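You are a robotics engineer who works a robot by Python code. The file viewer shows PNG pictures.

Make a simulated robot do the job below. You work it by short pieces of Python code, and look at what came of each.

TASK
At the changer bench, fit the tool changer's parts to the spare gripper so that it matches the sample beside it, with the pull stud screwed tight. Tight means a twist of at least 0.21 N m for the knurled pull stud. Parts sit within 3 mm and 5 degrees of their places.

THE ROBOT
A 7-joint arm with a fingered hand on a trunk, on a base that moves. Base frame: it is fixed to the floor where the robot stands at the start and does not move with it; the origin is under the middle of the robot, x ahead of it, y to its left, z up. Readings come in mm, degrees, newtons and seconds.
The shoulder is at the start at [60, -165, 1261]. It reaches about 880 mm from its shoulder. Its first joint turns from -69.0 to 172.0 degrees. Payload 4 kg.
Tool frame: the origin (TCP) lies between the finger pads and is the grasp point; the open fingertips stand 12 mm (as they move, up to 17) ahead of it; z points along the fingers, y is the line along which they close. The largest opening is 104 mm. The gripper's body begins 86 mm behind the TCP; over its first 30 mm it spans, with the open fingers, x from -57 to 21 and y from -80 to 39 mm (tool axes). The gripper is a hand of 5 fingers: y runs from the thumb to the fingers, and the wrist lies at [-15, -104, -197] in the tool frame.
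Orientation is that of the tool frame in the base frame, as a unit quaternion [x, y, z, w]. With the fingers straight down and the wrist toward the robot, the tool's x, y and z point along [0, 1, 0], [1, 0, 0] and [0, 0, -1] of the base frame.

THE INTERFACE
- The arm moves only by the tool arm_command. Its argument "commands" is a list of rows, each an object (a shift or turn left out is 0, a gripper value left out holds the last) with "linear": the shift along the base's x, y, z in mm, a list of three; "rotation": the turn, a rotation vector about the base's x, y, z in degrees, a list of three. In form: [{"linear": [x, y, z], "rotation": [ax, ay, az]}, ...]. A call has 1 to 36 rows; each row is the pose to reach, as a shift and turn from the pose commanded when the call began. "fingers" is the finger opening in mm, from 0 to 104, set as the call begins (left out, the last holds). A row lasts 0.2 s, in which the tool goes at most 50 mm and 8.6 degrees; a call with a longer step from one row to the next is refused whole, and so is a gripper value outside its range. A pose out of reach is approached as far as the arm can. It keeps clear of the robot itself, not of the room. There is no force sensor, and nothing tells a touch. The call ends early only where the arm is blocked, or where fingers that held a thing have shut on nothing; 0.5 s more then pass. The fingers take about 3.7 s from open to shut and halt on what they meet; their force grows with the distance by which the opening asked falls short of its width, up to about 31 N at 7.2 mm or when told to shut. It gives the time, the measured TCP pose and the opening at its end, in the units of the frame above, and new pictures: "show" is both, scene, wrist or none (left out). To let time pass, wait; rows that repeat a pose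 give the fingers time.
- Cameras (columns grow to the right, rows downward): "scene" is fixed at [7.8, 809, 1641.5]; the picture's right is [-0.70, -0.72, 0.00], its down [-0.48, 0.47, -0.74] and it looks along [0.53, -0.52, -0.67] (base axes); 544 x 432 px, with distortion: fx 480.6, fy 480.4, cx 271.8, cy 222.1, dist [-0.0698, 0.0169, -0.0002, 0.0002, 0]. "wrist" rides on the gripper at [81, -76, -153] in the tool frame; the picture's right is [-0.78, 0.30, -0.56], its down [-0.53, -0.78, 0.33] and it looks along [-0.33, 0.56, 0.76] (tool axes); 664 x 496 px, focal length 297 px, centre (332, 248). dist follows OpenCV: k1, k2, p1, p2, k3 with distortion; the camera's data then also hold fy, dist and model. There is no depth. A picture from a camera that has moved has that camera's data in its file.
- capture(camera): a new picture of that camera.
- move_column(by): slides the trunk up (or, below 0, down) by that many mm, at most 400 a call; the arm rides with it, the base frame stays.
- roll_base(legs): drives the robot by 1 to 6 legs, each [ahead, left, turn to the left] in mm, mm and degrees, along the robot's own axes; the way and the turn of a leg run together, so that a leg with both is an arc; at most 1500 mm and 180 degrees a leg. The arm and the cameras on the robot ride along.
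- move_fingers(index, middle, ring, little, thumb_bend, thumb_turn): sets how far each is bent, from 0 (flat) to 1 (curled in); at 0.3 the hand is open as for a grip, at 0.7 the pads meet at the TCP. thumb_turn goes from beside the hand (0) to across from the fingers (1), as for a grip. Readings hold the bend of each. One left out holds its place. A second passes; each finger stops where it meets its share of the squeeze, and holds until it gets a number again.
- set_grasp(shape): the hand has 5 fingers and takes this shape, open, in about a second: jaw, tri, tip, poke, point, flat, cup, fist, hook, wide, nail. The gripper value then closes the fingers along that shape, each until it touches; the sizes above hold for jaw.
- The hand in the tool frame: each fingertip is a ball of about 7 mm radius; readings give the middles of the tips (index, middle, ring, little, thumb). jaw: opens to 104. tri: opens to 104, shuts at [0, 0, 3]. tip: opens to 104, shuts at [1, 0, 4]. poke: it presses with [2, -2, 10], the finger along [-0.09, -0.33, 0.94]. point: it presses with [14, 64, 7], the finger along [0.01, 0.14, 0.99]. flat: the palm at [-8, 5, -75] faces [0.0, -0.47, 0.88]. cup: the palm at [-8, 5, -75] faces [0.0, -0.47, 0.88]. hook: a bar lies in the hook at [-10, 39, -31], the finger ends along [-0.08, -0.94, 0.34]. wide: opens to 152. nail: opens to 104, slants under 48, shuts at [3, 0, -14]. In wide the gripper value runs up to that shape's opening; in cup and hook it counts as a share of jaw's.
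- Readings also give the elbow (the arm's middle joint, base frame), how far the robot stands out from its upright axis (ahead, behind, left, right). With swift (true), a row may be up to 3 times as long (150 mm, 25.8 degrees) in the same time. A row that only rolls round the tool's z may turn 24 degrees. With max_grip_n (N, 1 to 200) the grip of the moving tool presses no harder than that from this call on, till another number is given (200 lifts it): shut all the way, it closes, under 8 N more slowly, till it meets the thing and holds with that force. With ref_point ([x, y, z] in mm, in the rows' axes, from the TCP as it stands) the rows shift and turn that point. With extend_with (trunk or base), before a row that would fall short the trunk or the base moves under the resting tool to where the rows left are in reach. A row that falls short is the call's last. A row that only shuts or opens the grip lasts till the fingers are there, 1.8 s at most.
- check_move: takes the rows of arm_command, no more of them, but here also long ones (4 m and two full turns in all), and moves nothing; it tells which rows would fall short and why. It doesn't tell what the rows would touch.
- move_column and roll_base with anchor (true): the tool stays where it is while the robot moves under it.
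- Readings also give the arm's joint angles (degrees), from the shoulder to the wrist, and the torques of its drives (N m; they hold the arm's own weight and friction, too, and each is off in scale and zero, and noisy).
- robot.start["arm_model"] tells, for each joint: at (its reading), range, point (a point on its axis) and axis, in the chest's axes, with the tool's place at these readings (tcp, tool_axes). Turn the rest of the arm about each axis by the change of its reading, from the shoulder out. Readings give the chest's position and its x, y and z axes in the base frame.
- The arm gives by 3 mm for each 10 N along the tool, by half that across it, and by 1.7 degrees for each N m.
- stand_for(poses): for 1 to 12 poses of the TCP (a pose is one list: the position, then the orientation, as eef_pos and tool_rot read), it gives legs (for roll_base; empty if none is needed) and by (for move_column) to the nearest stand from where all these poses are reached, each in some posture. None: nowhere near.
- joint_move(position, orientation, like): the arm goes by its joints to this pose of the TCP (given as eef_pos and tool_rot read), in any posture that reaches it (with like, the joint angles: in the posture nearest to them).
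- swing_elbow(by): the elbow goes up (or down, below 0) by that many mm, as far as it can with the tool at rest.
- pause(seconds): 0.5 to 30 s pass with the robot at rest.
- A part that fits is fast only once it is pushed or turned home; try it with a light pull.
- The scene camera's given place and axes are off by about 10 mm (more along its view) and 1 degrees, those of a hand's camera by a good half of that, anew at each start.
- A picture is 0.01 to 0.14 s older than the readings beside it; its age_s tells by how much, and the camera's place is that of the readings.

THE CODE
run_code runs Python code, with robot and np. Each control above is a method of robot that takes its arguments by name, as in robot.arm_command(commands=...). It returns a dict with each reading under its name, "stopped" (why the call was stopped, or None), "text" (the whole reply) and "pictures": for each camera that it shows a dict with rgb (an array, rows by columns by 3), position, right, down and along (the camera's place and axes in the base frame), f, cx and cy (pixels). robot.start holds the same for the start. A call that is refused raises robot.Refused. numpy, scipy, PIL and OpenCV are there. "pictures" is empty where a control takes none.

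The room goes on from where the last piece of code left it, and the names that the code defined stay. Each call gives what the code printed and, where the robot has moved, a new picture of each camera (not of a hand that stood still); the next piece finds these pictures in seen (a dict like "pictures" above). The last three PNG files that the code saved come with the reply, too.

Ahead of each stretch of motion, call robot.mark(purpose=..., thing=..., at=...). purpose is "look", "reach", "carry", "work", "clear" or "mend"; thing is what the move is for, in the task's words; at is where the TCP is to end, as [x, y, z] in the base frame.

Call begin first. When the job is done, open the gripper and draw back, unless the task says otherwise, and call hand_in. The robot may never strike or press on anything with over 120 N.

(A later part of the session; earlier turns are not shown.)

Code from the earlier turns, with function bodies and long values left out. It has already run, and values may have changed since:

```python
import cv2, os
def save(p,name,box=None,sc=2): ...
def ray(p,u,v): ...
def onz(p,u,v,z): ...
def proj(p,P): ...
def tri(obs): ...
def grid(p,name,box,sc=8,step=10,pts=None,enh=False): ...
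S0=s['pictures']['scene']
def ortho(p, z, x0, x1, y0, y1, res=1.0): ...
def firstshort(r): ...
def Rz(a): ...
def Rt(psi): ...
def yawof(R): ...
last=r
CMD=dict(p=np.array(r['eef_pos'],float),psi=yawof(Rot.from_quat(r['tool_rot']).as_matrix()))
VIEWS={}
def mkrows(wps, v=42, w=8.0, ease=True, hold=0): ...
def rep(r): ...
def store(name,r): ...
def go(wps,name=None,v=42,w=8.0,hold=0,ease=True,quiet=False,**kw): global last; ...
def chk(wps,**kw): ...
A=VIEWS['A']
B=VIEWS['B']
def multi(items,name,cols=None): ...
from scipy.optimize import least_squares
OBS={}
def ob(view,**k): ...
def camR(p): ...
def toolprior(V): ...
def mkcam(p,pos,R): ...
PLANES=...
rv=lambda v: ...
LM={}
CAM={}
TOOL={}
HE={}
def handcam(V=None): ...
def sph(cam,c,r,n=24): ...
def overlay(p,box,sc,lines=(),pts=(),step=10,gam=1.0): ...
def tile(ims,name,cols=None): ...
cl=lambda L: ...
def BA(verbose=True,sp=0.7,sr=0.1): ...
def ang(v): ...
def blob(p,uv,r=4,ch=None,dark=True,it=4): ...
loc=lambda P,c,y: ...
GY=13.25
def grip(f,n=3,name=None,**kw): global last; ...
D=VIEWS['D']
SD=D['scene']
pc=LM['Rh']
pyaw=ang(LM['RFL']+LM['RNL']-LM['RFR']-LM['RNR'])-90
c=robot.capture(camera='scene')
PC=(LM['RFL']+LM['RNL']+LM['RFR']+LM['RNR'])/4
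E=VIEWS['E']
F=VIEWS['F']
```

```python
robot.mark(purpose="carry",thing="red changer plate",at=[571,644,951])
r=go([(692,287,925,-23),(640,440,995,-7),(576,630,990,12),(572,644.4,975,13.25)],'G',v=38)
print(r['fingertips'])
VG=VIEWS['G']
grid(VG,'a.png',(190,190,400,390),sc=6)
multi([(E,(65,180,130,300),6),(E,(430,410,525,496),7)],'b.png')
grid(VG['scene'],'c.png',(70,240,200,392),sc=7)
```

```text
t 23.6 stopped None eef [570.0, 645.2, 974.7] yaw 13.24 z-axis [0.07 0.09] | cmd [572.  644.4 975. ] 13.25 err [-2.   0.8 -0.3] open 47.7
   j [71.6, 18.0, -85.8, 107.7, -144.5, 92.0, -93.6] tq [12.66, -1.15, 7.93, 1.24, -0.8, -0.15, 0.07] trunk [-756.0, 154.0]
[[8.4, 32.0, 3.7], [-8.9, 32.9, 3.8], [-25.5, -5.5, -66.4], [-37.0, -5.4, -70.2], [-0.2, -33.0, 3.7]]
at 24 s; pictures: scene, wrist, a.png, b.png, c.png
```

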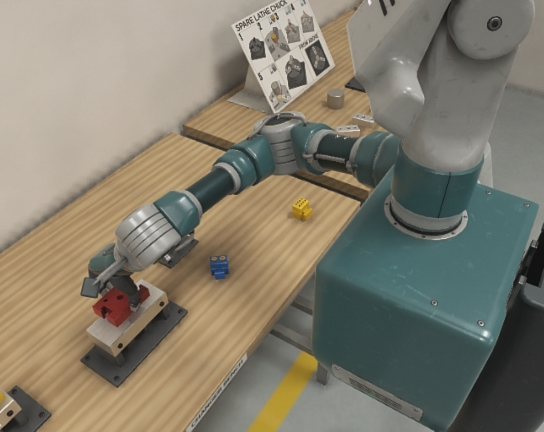

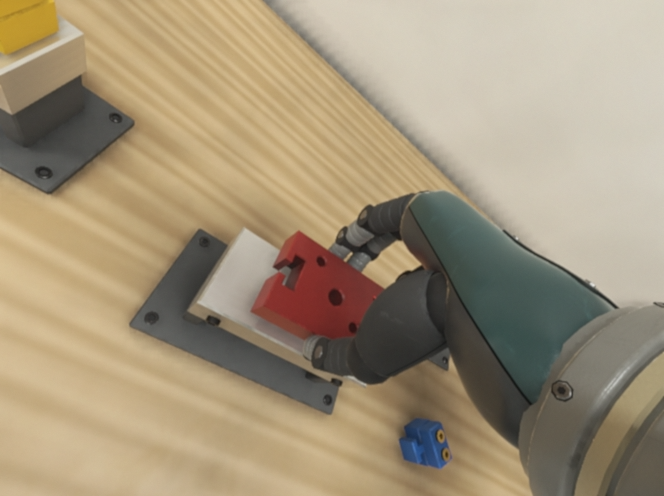

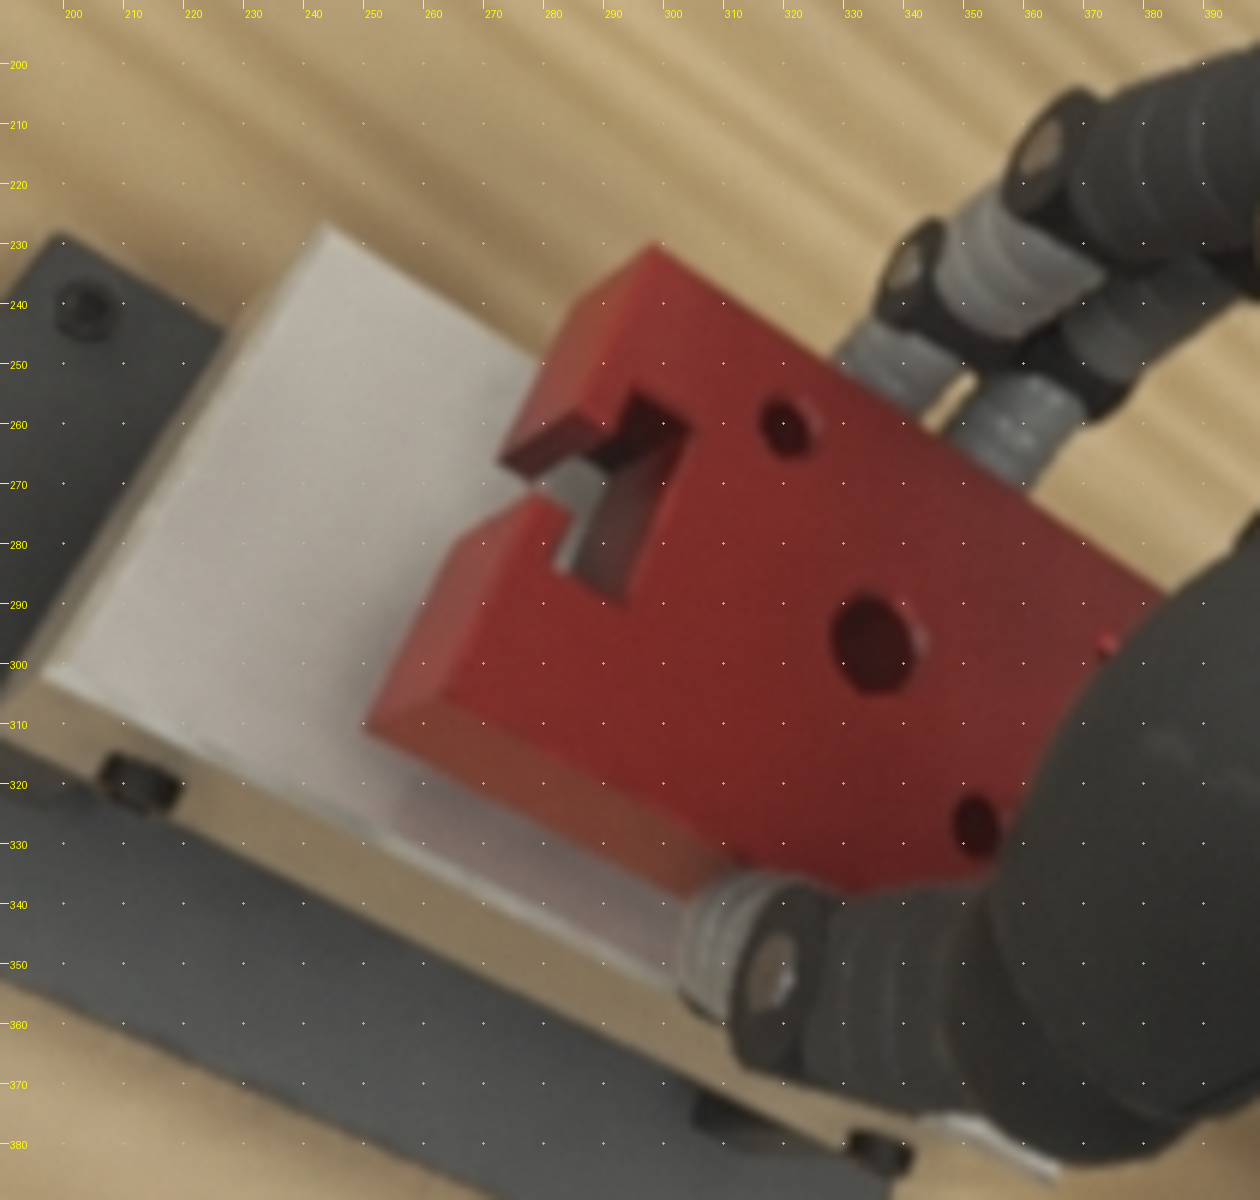

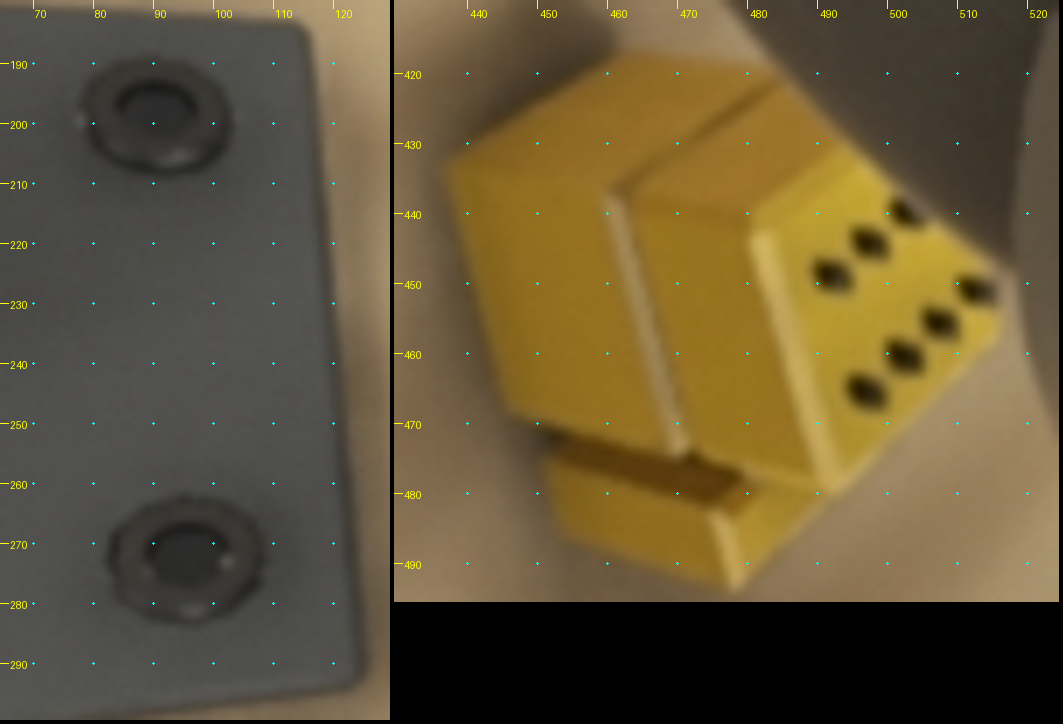

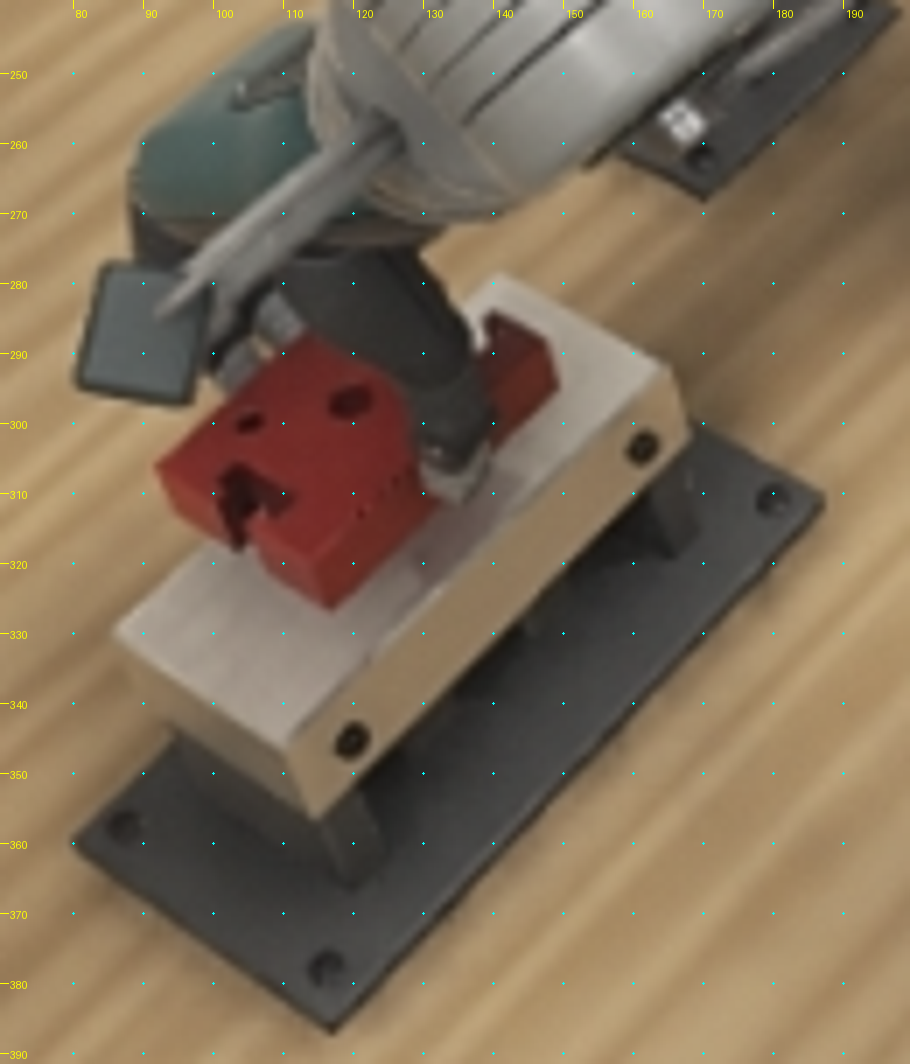

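```python
def viewcam(v):
    V=VIEWS[v];p,R=TOOL.get(v) or toolprior(V)
    q=mkcam(V,p+R@HE['p'],R@HE['R']);q['f']=HE['f'];return q
def auto(v,names,add=True):
    cam=viewcam(v);out={}
    for n in names:
        uv=proj(cam,LM[n])[0];z=(LM[n]-cam['position'])@cam['along']
        rad={'g':7.5,'s':7.5,'t':7.5,'y':2.6,'b':4.2}[n[0]]
        if n.startswith('sy'):rad=2.8
        k=np.linalg.norm(LM[n]-cam['position'])/z
        b=blob(VIEWS[v],uv,max(3,rad*297/z*k**.5),0 if n[0] in 'yb' else None,it=8);out[n]=b
        print(n,uv,b)
    if add: ob(v,**out)
    return out
def checkpts(v,pts,name,half=12,sc=10,cols=5):
    V=VIEWS[v] if isinstance(v,str) else v
    tile([overlay(V,(int(u)-half,int(w)-half,int(u)+half,int(w)+half),sc,pts=[(u,w)],gam=.7,step=5) for u,w in pts],name,cols)
o=auto('G',['gsFL','gsNL','gsNR','ssNR','ssFR','gbL','gbR'])
checkpts('G',list(o.values())+[proj(viewcam('G'),LM[n])[0] for n in('bp1','bp2','gsFR','gFL','gNL')],'a.png')
```

```text
gsFL [203.4  240.87] [204.34 242.11]
gsNL [150.85 316.32] [151.3  317.14]
gsNR [326.42 398.17] [327.61 399.22]
ssNR [ 42.81 171.17] [ 43.37 171.66]
ssFR [114.91 116.83] [115.17 117.06]
gbL [212.35 319.42] [210.99 321.04]
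gbR [335.37 380.89] [337.35 376.25]
at 24 s; pictures: a.png
```

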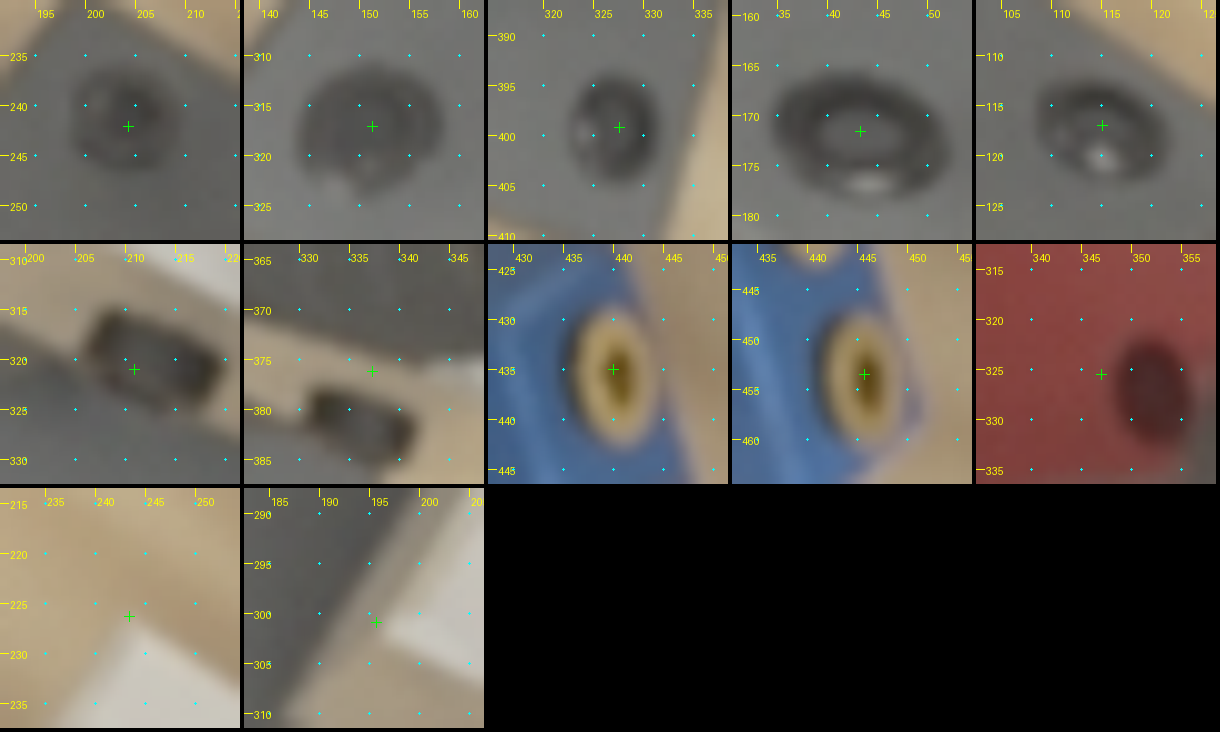

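```python
ob('G',gsFL=(203.9,241.2),gsNL=(151,317.5),gsNR=(327,399.2),ssNR=(43.3,172),ssFR=(115,117.5),gbL=(212.9,320),gbR=(336.2,381.6),bp1=(440.3,435.6),bp2=(445.9,453.9),gFL=(243.6,226.3),gNL=(196,301.8))
ob('E',tsFR=(90.3,198.6),tsNR=(95.5,272.4),y8=(492.1,448.9),y4=(497,465.5),y1=(512.7,451),Rh=(337.2,293.9),Rd1=(322.9,258.1),Rd2=(354,324.3),RFL=(300.6,226.6),RNL=(265.2,300.6))
BA(verbose=['ghole','gFL','gNL','gNR','gFR','bp1','bp2'])
GC=(LM['gFL']+LM['gNL']+LM['gFR']+LM['gNR'])/4;GS=(LM['gsFL']+LM['gsNL']+LM['gsFR']+LM['gsNR'])/4
print('centre',GC,GS,LM['ghole'],ang(LM['gFL']+LM['gNL']-LM['gFR']-LM['gNR'])-90,ang(LM['gsFL']+LM['gsNL']-LM['gsFR']-LM['gsNR'])-90)
for h in (19,20,21,22): print(h,proj(CAM['E'],LM['RNL']-[0,0,h]),'vs 252.2,306.7')
def fitpose(obs,p0,y0,tilt=1.0,zprior=None):
    def res(x):
        R=rv([x[4],x[5],0])@Rz(x[3])
        r=[(proj(c,x[:3]+R@np.array(m,float))[0]-uv)/0.3 for c,m,uv in obs]+[x[4:6]/tilt]
        if zprior: r.append([(x[2]-zprior[0])/zprior[1]])
        return np.concatenate(r)
    sol=least_squares(res,np.r_[p0,y0,0,0])
    print('pose',sol.x,'sd',np.sqrt(np.diag(np.linalg.inv(sol.jac.T@sol.jac))),'res',(sol.fun*.3).round(1));return sol.x
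cG=CAM['G'];cS=CAM['S'];PT=20.7
obsW=[(cG,(0,0,-.5),(335,296.7)),(cG,(16.9,18.7,-.5),(320.5,260.7)),(cG,(-11.8,-18.7,-.5),(352.2,327)),(cG,(27.5,41.4,0),(298.3,229.6)),(cG,(-27.5,41.4,0),(262.8,304.8)),(cG,(-27.5,41.4,-PT),(249.8,310.8))]
obsS=[(cS,(0,0,-.5),blob(VG['scene'],(119.5,297),4.5,0)),(cS,(16.9,18.7,-.5),blob(VG['scene'],(105.3,299.8),3,0)),(cS,(27.5,41.4,0),(91.5,306)),(cS,(-27.5,41.4,-PT),(116.8,327)),(cS,(-27.5,-41.4,-PT),(149.6,294.8))]
x=fitpose(obsW,[571,644,980],13)
x=fitpose(obsW+obsS,[571,644,980],13)
print('offset in gripper axes',loc(x[:3],GC,GY))
```

```text
cost 65.9 HE [ 4.39 -7.55 -5.43 -0.17  0.37 -0.21] sd [0.47 0.65 0.63 0.1  0.09 0.08] S [-19.74   0.83   3.03  -0.83  -1.09   0.66] df -0.14
extra [-0.25 -0.92 -0.69  0.1   0.51  0.52 -0.3  -0.59 -0.18  0.64 -0.06 -0.3   1.04 -0.03  0.11 -0.33  0.12 -1.39]
W1 rms 0.15 worst tsFL [-0.33 -0.11] [ 0.78  0.26 -0.4   0.03 -0.05 -0.  ] 
A rms 0.13 worst tsFL [0.39 0.1 ] [-0.58 -0.12 -0.06 -0.04 -0.05 -0.04] tool-cmd [-2.22 -0.04 -0.41] -0.40 tilt [-0.06 -0.07]
B rms 0.09 worst gsFL [ 0.26 -0.07] [ 0.05 -0.16 -0.05 -0.05 -0.03  0.03] tool-cmd [0.27 2.02 0.19] -0.17 tilt [ 0.06 -0.  ]
C rms 0.07 worst rFR [-0.22  0.02] [-0.84 -1.05  0.09  0.    0.   -0.07] tool-cmd [ 0.51 -1.26 -1.19] -0.18 tilt [-0.27  0.18]
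D rms 0.06 worst RFL [-0.09  0.1 ] [-0.08  0.37  0.34  0.04 -0.01 -0.01] tool-cmd [0.71 2.2  1.09] -0.17 tilt [-0.3   0.24]
E rms 0.11 worst RFL [ 0.23 -0.11] [ 0.76  0.07  0.54  0.06 -0.    0.08] tool-cmd [-1.28  0.77  0.43] -0.22 tilt [-0.34 -0.04]
G rms 0.12 worst gFL [0.09 0.33] [-0.03  0.45 -0.46 -0.01 -0.05 -0.02] tool-cmd [-2.44  1.34 -0.5 ] -0.07 tilt [0.1  0.04]
S rms 0.15 worst gFL [-0.52  0.21]  
bp1 [592.35 423.66 889.64] [0.53 0.5  0.94]
bp2 [581.18 409.4  889.54] [0.51 0.51 0.94]
gFL [585.7  720.78 932.09] [0.78 0.51 0.95]
gFR [618.82 580.62 931.97] [0.69 0.47 0.94]
gNL [523.03 706.46 931.96] [0.69 0.5  0.94]
gNR [555.86 565.63 932.  ] [0.62 0.46 0.96]
ghole [570.97 644.03 932.22] [0.7  0.49 0.97]
centre [570.85 643.37 932.  ] [571.35 643.86 856.65] [570.97 644.03 932.22] 13.209326696939954 13.258235488515737
19 [[252.92 306.68]] vs 252.2,306.7
20 [[252.33 306.97]] vs 252.2,306.7
21 [[251.73 307.25]] vs 252.2,306.7
22 [[251.15 307.54]] vs 252.2,306.7
pose [568.23 646.91 978.17  13.56  -0.03  -0.38] sd [0.25 0.14 0.42 0.19 0.38 0.47] res [ 0.1  0.2  0.   0.3 -0.  -0.4  0.2 -0.1 -0.  -0.1 -0.2  0.1 -0.  -0.1]
pose [568.34 646.86 977.89  13.52  -0.15  -0.37] sd [0.24 0.13 0.39 0.18 0.35 0.45] res [-0.   0.3 -0.1  0.4 -0.1 -0.4  0.1  0.1 -0.1 -0.1 -0.2  0.2 -0.  -0.3  0.2 -0.2  0.1 -0.3 -0.3 -0.4 -0.5 -0.1 -0.  -0.1]
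offset in gripper axes [-1.65  3.97 45.88]
at 24 s; pictures: none, as the robot has not moved
```

```python
def gray(p): return np.log(p['rgb'].astype(np.float32).mean(2)+15)
def subpix(R):
    _,mx,_,(i,j)=cv2.minMaxLoc(R)
    if not(0<i<R.shape[1]-1 and 0<j<R.shape[0]-1): return None,0
    dx=.5*(R[j,i-1]-R[j,i+1])/(R[j,i-1]-2*mx+R[j,i+1]);dy=.5*(R[j-1,i]-R[j+1,i])/(R[j-1,i]-2*mx+R[j+1,i])
    return np.array([i+dx-(R.shape[1]-1)/2,j+dy-(R.shape[0]-1)/2]),mx
def patch(cam,g,P,half,res=0.3):
    t=np.arange(-round(half/res),round(half/res)+1)*res;X,Y=np.meshgrid(t,t)
    uv=proj(cam,P+np.c_[X.ravel(),Y.ravel(),0*X.ravel()]).astype(np.float32)
    if uv.min()<0 or uv[:,0].max()>g.shape[1]-1 or uv[:,1].max()>g.shape[0]-1 or (P-cam['position'])@cam['along']<0: return None
    return cv2.remap(g,uv[:,0].reshape(X.shape),uv[:,1].reshape(X.shape),cv2.INTER_CUBIC)
def locate(v,refs,names=None,verbose=True,thr=0.85):
    V=VIEWS[v];TOOL.pop(v,None);g=gray(V);p0,R0_=toolprior(V)
    for it in range(2):
        cam=viewcam(v);Ps=[];U=[];N=[]
        for ref in refs:
            gr=gray(VIEWS[ref]);cr=viewcam(ref)
            for n in (names or [n for w,n in OBS if w==ref and n in LM]):
                if n in N or n in GONE: continue
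                a=patch(cr,gr,LM[n],7.5);b=patch(cam,g,LM[n],12)
                if a is None or b is None: continue
                d,sc=subpix(cv2.matchTemplate(b,a,cv2.TM_CCOEFF_NORMED))
                if sc<thr: continue
                Ps.append(LM[n]);U.append(proj(cam,LM[n]+np.r_[d*.3,0])[0]);N.append(n)
        if len(N)<2: print('few landmarks',N);TOOL[v]=(p0,R0_);CAM[v]=viewcam(v);return
        def res(x):
            p=p0+x[:3];R=rv(x[3:])@R0_;c=mkcam(V,p+R@HE['p'],R@HE['R']);c['f']=HE['f']
            return np.r_[((proj(c,np.array(Ps))-U)/0.2).ravel(),x[:3]/0.7,x[3:]/0.08]
        sol=least_squares(res,np.zeros(6),loss='soft_l1',f_scale=1.5)
        TOOL[v]=(p0+sol.x[:3],rv(sol.x[3:])@R0_)
    CAM[v]=viewcam(v);p,R=TOOL[v];V['found']=dict(zip(N,U))
    if verbose: print(v,N,'rms %.2f'%(np.sqrt((sol.fun[:-6]**2).mean())*.2),'tool',p,'yaw %.2f'%yawof(R),'tilt',np.degrees(R[:2,2]),'tool-cmd',p-V['cmd'][0],'dx',sol.x)
GONE={n for n in LM if n[0] in 'rR'}
def track(v0,v1,pts,h=8,s=10):
    a=cv2.resize(gray(VIEWS[v0]),None,fx=3,fy=3,interpolation=cv2.INTER_CUBIC);b=cv2.resize(gray(VIEWS[v1]),None,fx=3,fy=3,interpolation=cv2.INTER_CUBIC);out=[]
    for u,v in pts:
        i,j=int(round(u*3+1)),int(round(v*3+1));H=3*h;S_=3*(h+s)
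        d,sc=subpix(cv2.matchTemplate(b[j-S_:j+S_+1,i-S_:i+S_+1],a[j-H:j+H+1,i-H:i+H+1],cv2.TM_CCOEFF_NORMED))
        out.append((np.array([u,v])+d/3,sc) if d is not None else (np.array([u,v]),0))
    return out
TARGET=np.array([571.1,643.8,932.1])
def platepose(v):
    t=track('G',v,[o[2] for o in obsW]);print('in-hand shift',[(tuple((a-o[2]).round(1).tolist()),round(sc,2)) for (a,sc),o in zip(t,obsW)])
    x=fitpose([(CAM[v],o[1],a) for (a,sc),o in zip(t,obsW) if sc>.8],TOOL[v][0],13,tilt=2);print('plate-target',x[:3]-TARGET-[0,0,20]);return x
robot.mark(purpose="carry",thing="red changer plate",at=[572,642,949])
r=go((574.0,641.8,964,13.0),'H',v=8)
locate('H',['G']);platepose('H')
```

```text
t 24.3 stopped None eef [571.6, 641.5, 964.9] yaw 13.24 z-axis [0.07 0.09] | cmd [574.  641.8 964. ] 13.0 err [-2.4 -0.3  0.9] open 47.8
   j [70.0, 18.5, -85.6, 107.2, -146.0, 91.1, -94.4] tq [12.17, -0.01, 7.09, 0.87, -0.85, -0.08, -0.03] trunk [-756.0, 154.0]
H ['gsFL', 'gsNL', 'gsNR', 'ssNR', 'ssFR', 'gbL', 'gbR', 'bp1', 'bp2', 'gFL', 'gNL'] rms 0.16 tool [571.93 643.53 965.48] yaw 13.21 tilt [0.1  0.13] tool-cmd [-2.07  1.73  1.48] dx [ 0.57  1.19 -0.05  0.06 -0.02 -0.03]
in-hand shift [((-0.1, 0.1), 0.99), ((-0.3, 0.1), 0.99), ((0.3, 0.3), 0.99), ((-0.2, 0.3), 0.99), ((-0.2, 0.1), 0.99), ((-0.2, 0.4), 0.99)]
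pose [570.34 644.74 969.39  13.52  -0.36  -0.13] sd [0.25 0.14 0.42 0.19 0.41 0.51] res [ 0.2  0.3  0.1  0.3 -0.1 -0.5  0.1 -0.1 -0.1 -0.1 -0.2  0.1 -0.1 -0. ]
plate-target [-0.76  0.94 17.29]
at 24 s; pictures: scene, wrist
```

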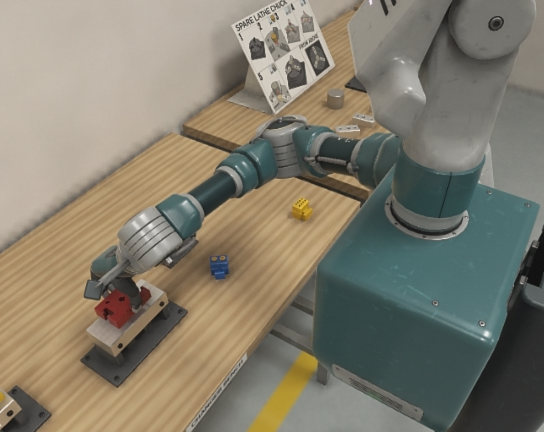

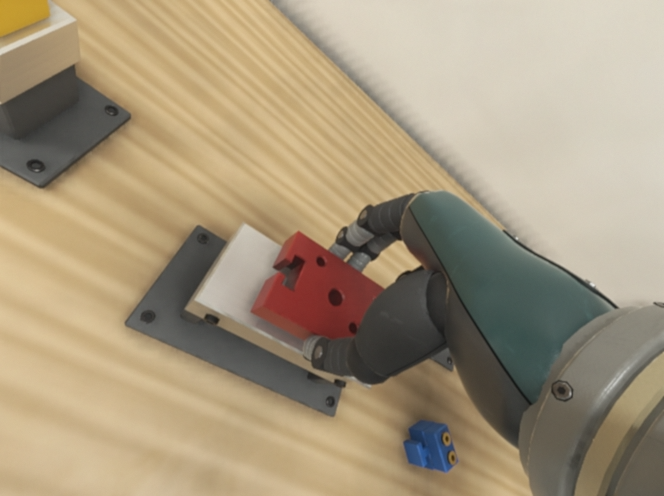

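```python
def snap(name):
    w=robot.capture(camera='wrist')['pictures']['wrist'];sc=robot.capture(camera='scene')['pictures']['scene']
    store(name,dict(last,pictures={'wrist':w,'scene':sc}))
snap('H2');print(VIEWS['H']['position'],VIEWS['H2']['position'],VIEWS['H']['age_s'])
locate('H2',['G']);platepose('H2')
```

```text
[ 478.2  704.2 1118.7] [ 478.2  704.2 1118.7] 0.05
H2 ['gsFL', 'gsNL', 'gsNR', 'ssNR', 'ssFR', 'gbL', 'gbR', 'bp1', 'bp2', 'gFL', 'gNL'] rms 0.16 tool [571.9  643.53 965.49] yaw 13.21 tilt [0.11 0.13] tool-cmd [-2.1   1.73  1.49] dx [ 0.55  1.18 -0.04  0.06 -0.03 -0.04]
in-hand shift [((-0.1, 0.1), 0.99), ((-0.3, 0.1), 0.99), ((0.3, 0.3), 0.99), ((-0.3, 0.4), 0.99), ((-0.2, 0.1), 0.99), ((-0.2, 0.4), 0.99)]
pose [570.32 644.75 969.39  13.53  -0.34  -0.09] sd [0.25 0.14 0.42 0.19 0.41 0.51] res [ 0.2  0.3  0.1  0.4 -0.1 -0.5  0.1 -0.2 -0.1 -0.1 -0.1  0.1 -0.1 -0. ]
plate-target [-0.78  0.95 17.29]
at 24 s; pictures: none, as the robot has not moved
```

```python
robot.mark(purpose="carry",thing="red changer plate",at=[573,642,948])
r=go([(574.7,641.0,959,12.8),(574.7,641.0,952,12.8)],'I',v=3.5,ease=False)
locate('I',['G']);platepose('I')
save(VIEWS['I'],'a.png',box=(170,190,400,400),sc=4)
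```

```text
t 25.3 stopped None eef [572.2, 642.3, 953.3] yaw 12.82 z-axis [-0.11  0.23] | cmd [574.7 641.  952. ] 12.8 err [-2.5  1.3  1.3] open 47.7
   j [69.0, 18.6, -86.4, 106.4, -146.9, 89.8, -93.8] tq [11.98, 0.77, 6.27, 0.01, -1.15, 0.23, 0.06] trunk [-756.0, 154.0]
I ['gsFL', 'gsNL', 'gsNR', 'ssFR', 'gbL', 'gbR', 'bp1', 'bp2', 'gFL', 'gNL'] rms 0.21 tool [572.53 643.   953.25] yaw 12.89 tilt [-0.21  0.26] tool-cmd [-2.17  2.    1.25] dx [0.59 0.68 0.01 0.04 0.03 0.05]
in-hand shift [((-0.3, 1.1), 0.99), ((-0.9, 0.6), 0.99), ((-0.3, 0.5), 0.98), ((-1.1, 0.9), 0.98), ((0.0, 0.0), 0), ((-0.7, 1.0), 0.98)]
pose [570.49 644.31 957.04  12.97  -1.3   -0.85] sd [0.29 0.17 0.46 0.46 0.93 1.71] res [-0.2 -0.2  0.1  0.3  0.1 -0.2  0.2 -0.1 -0.2  0.1 -0.2 -0.1]
plate-target [-0.61  0.51  4.94]
at 25 s; pictures: scene, wrist, a.png
```

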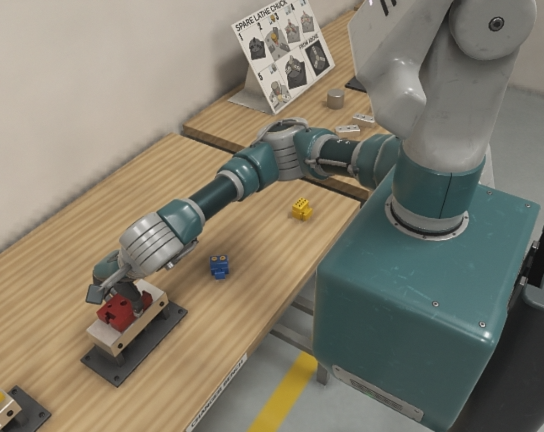

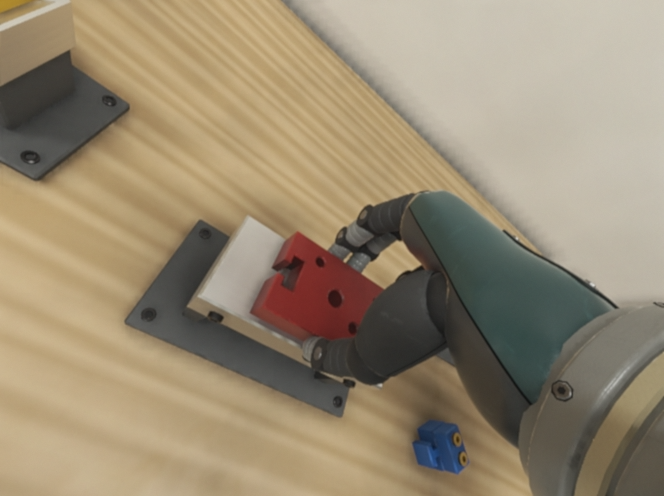

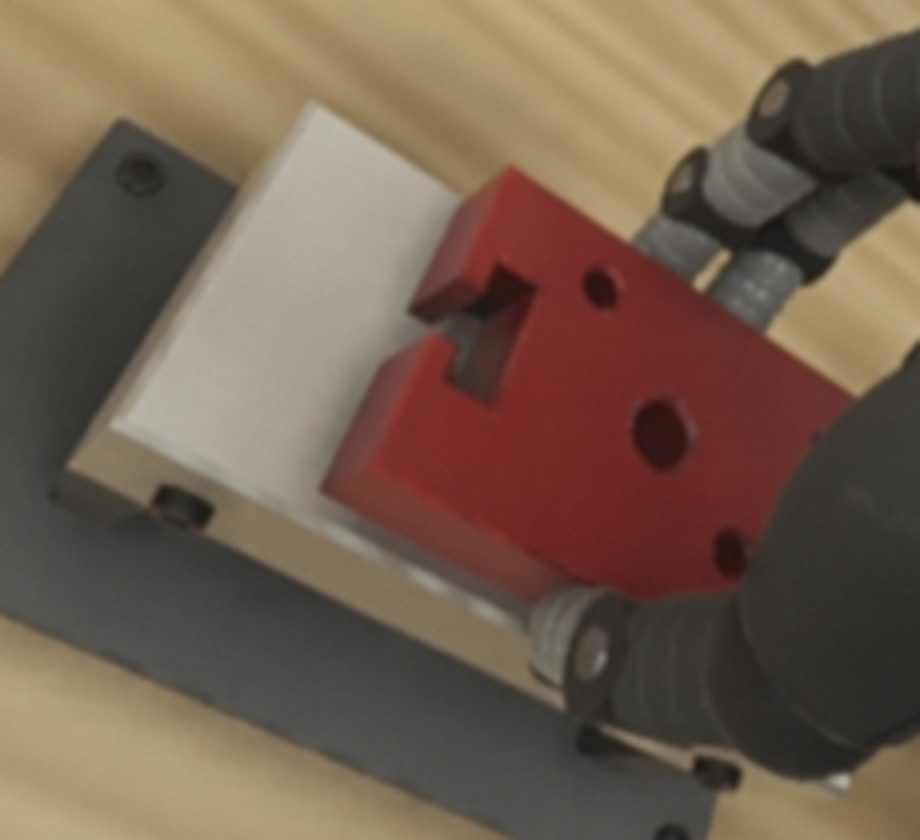

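```python
robot.mark(purpose="work",thing="red changer plate",at=[573,642,947])
r=go((574.7,641.0,942.5,12.8),'J',v=2.5,ease=False)
locate('J',['G']);platepose('J');print(r['fingertips'])
tile([overlay(VIEWS['J'],(170,190,400,400),4),overlay(VIEWS['J']['scene'],(80,275,175,360),7)],'a.png')
```

```text
t 26.6 stopped None eef [573.8, 642.4, 951.8] yaw 12.91 z-axis [0.09 0.66] | cmd [574.7 641.  942.5] 12.8 err [-0.9  1.4  9.3] open 48.4
   j [68.8, 18.7, -86.6, 105.9, -147.4, 89.0, -93.9] tq [8.07, 1.83, 2.28, -1.13, -0.35, 0.53, -0.09] trunk [-756.0, 154.0]
J ['gsFL', 'gsNL', 'gsNR', 'ssFR', 'gbL', 'bp1', 'bp2', 'gFL', 'gNL'] rms 0.23 tool [573.25 643.06 951.31] yaw 12.91 tilt [0.03 0.55] tool-cmd [-1.45  2.06  8.81] dx [-0.57  0.26  0.02 -0.02  0.02 -0.  ]
in-hand shift [((0.5, 1.0), 0.99), ((0.0, 0.5), 0.99), ((1.2, 1.1), 0.97), ((-0.6, 0.5), 0.97), ((0.0, 0.0), 0), ((-0.3, 1.5), 0.98)]
pose [570.45 644.44 957.04  12.85  -1.67  -1.17] sd [0.29 0.17 0.46 0.46 0.94 1.67] res [ 0.1  0.   0.   0.3  0.  -0.4  0.1 -0.  -0.3  0.  -0.3 -0.2]
plate-target [-0.65  0.64  4.94]
[[8.7, 30.9, 4.1], [-8.7, 30.4, 3.3], [-25.5, -5.5, -66.4], [-37.0, -5.4, -70.2], [1.3, -33.8, 3.0]]
at 27 s; pictures: scene, wrist, a.png
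```

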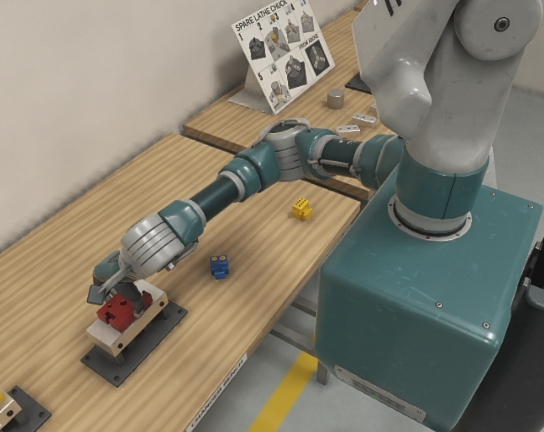

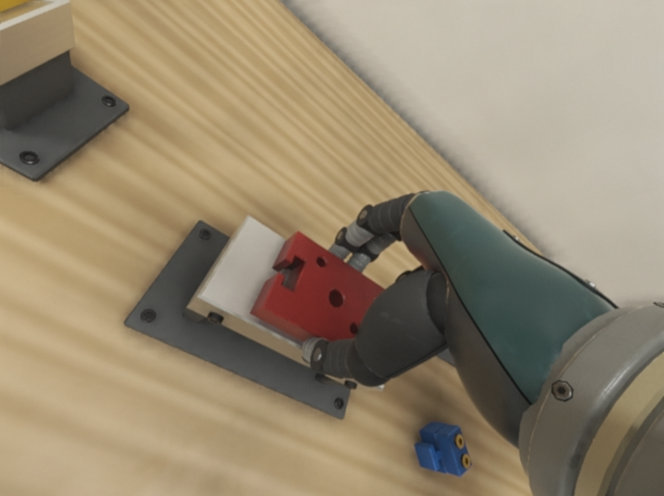

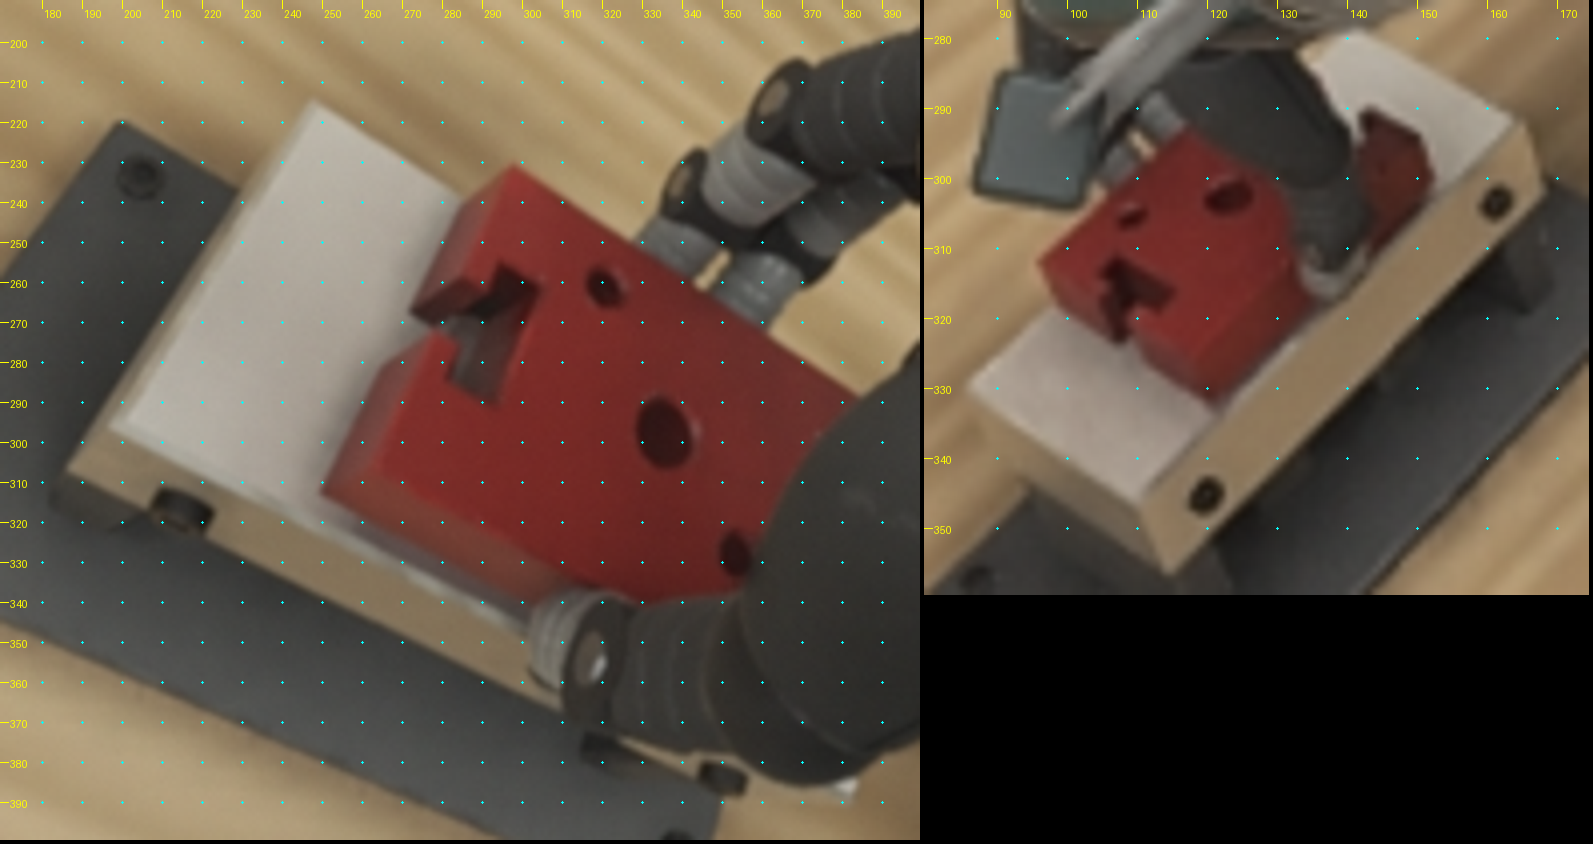

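```python
J=VIEWS['J'];cJ=CAM['J']
def plate_lines(cam,x,T=20.5):
    R=rv([x[4],x[5],0])@Rz(x[3])
    o=[(27.5,41.4),(27.5,-41.4),(9,-41.4),(9,-36.6),(16,-36.6),(16,-28.4),(-16,-28.4),(-16,-36.6),(-9,-36.6),(-9,-41.4),(-27.5,-41.4),(-27.5,41.4),(-4.7,41.4),(-4.7,36.6),(-11.2,36.6),(-11.2,28.4),(11.2,28.4),(11.2,36.6),(4.7,36.6),(4.7,41.4),(27.5,41.4)]
    o=np.array(o);t=np.linspace(0,2*np.pi,20)
    Ls=[np.c_[o,0*o[:,0]],np.array([(27.5,41.4,-T),(-27.5,41.4,-T),(-27.5,-41.4,-T),(27.5,-41.4,-T)])]
    for a,b,r_ in[(0,0,5.7),(16.9,18.7,3.4),(-11.8,-18.7,3.4)]:Ls.append(np.c_[a+r_*np.cos(t),b+r_*np.sin(t),0*t])
    return [proj(cam,x[:3]+L@R.T) for L in Ls]
t=track('G','J',[o[2] for o in obsW])
oW=[(cJ,o[1],a) for (a,sc),o in zip(t,obsW) if sc>.8]
oS=[(cS,(0,0,-.5),blob(J['scene'],(123,302.5),4.5,0)),(cS,(16.9,18.7,-.5),blob(J['scene'],(109,305.5),3,0)),(cS,(27.5,41.4,0),(95.5,311.8)),(cS,(-27.5,41.4,-PT),(120.5,332.7)),(cS,(-27.5,-41.4,-PT),(152.7,300.5))]
x=fitpose(oW+oS,[571,644,957],13,tilt=3)
tile([overlay(J,(235,215,385,350),6,plate_lines(cJ,x),gam=.7),overlay(J['scene'],(90,280,160,340),10,plate_lines(cS,x),gam=.7)],'a.png')
# sample
SC=TARGET+(LM['ssNL']+LM['ssNR']+LM['ssFR']-LM['gsNL']-LM['gsNR']-LM['gsFR'])/3;print(SC)
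xs=np.r_[SC+[0,0,20.5],GY,0,0]
tile([overlay(B,(262,185,330,270),10,plate_lines(CAM['B'],xs),gam=.7),overlay(A,(85,0,175,60),10,plate_lines(CAM['A'],xs),gam=.7)],'b.png')
def cyl(cam,c,r_,z0,z1):
    t=np.linspace(0,2*np.pi,30)
    return [proj(cam,np.c_[c[0]+r_*np.cos(t),c[1]+r_*np.sin(t),0*t+z]) for z in (z0,z1)]
def pinl(cam):
    L=[]
    for a,b in[(16.9,18.7),(-11.8,-18.7)]:L+=cyl(cam,TARGET+Rz(GY)@[a,b,0],3,932.1,942.1)
    return L+cyl(cam,TARGET,5.5,932.1,932.1)
tile([overlay(A,(195,222,232,288),14,pinl(CAM['A'])),overlay(S0,(100,292,148,322),18,pinl(cS))],'c.png')
```

```text
pose [570.58 644.32 956.6   12.72  -1.83  -1.2 ] sd [0.27 0.15 0.42 0.42 0.74 1.34] res [-0.1  0.1 -0.   0.5 -0.2 -0.3  0.1  0.3 -0.2  0.  -0.4 -0.1 -0.3 -0.3  0.2 -0.3 -0.4 -0.5 -0.7 -0.5 -0.2 -0.1]
[560.74 950.51 931.9 ]
at 27 s; pictures: a.png, b.png, c.png
```

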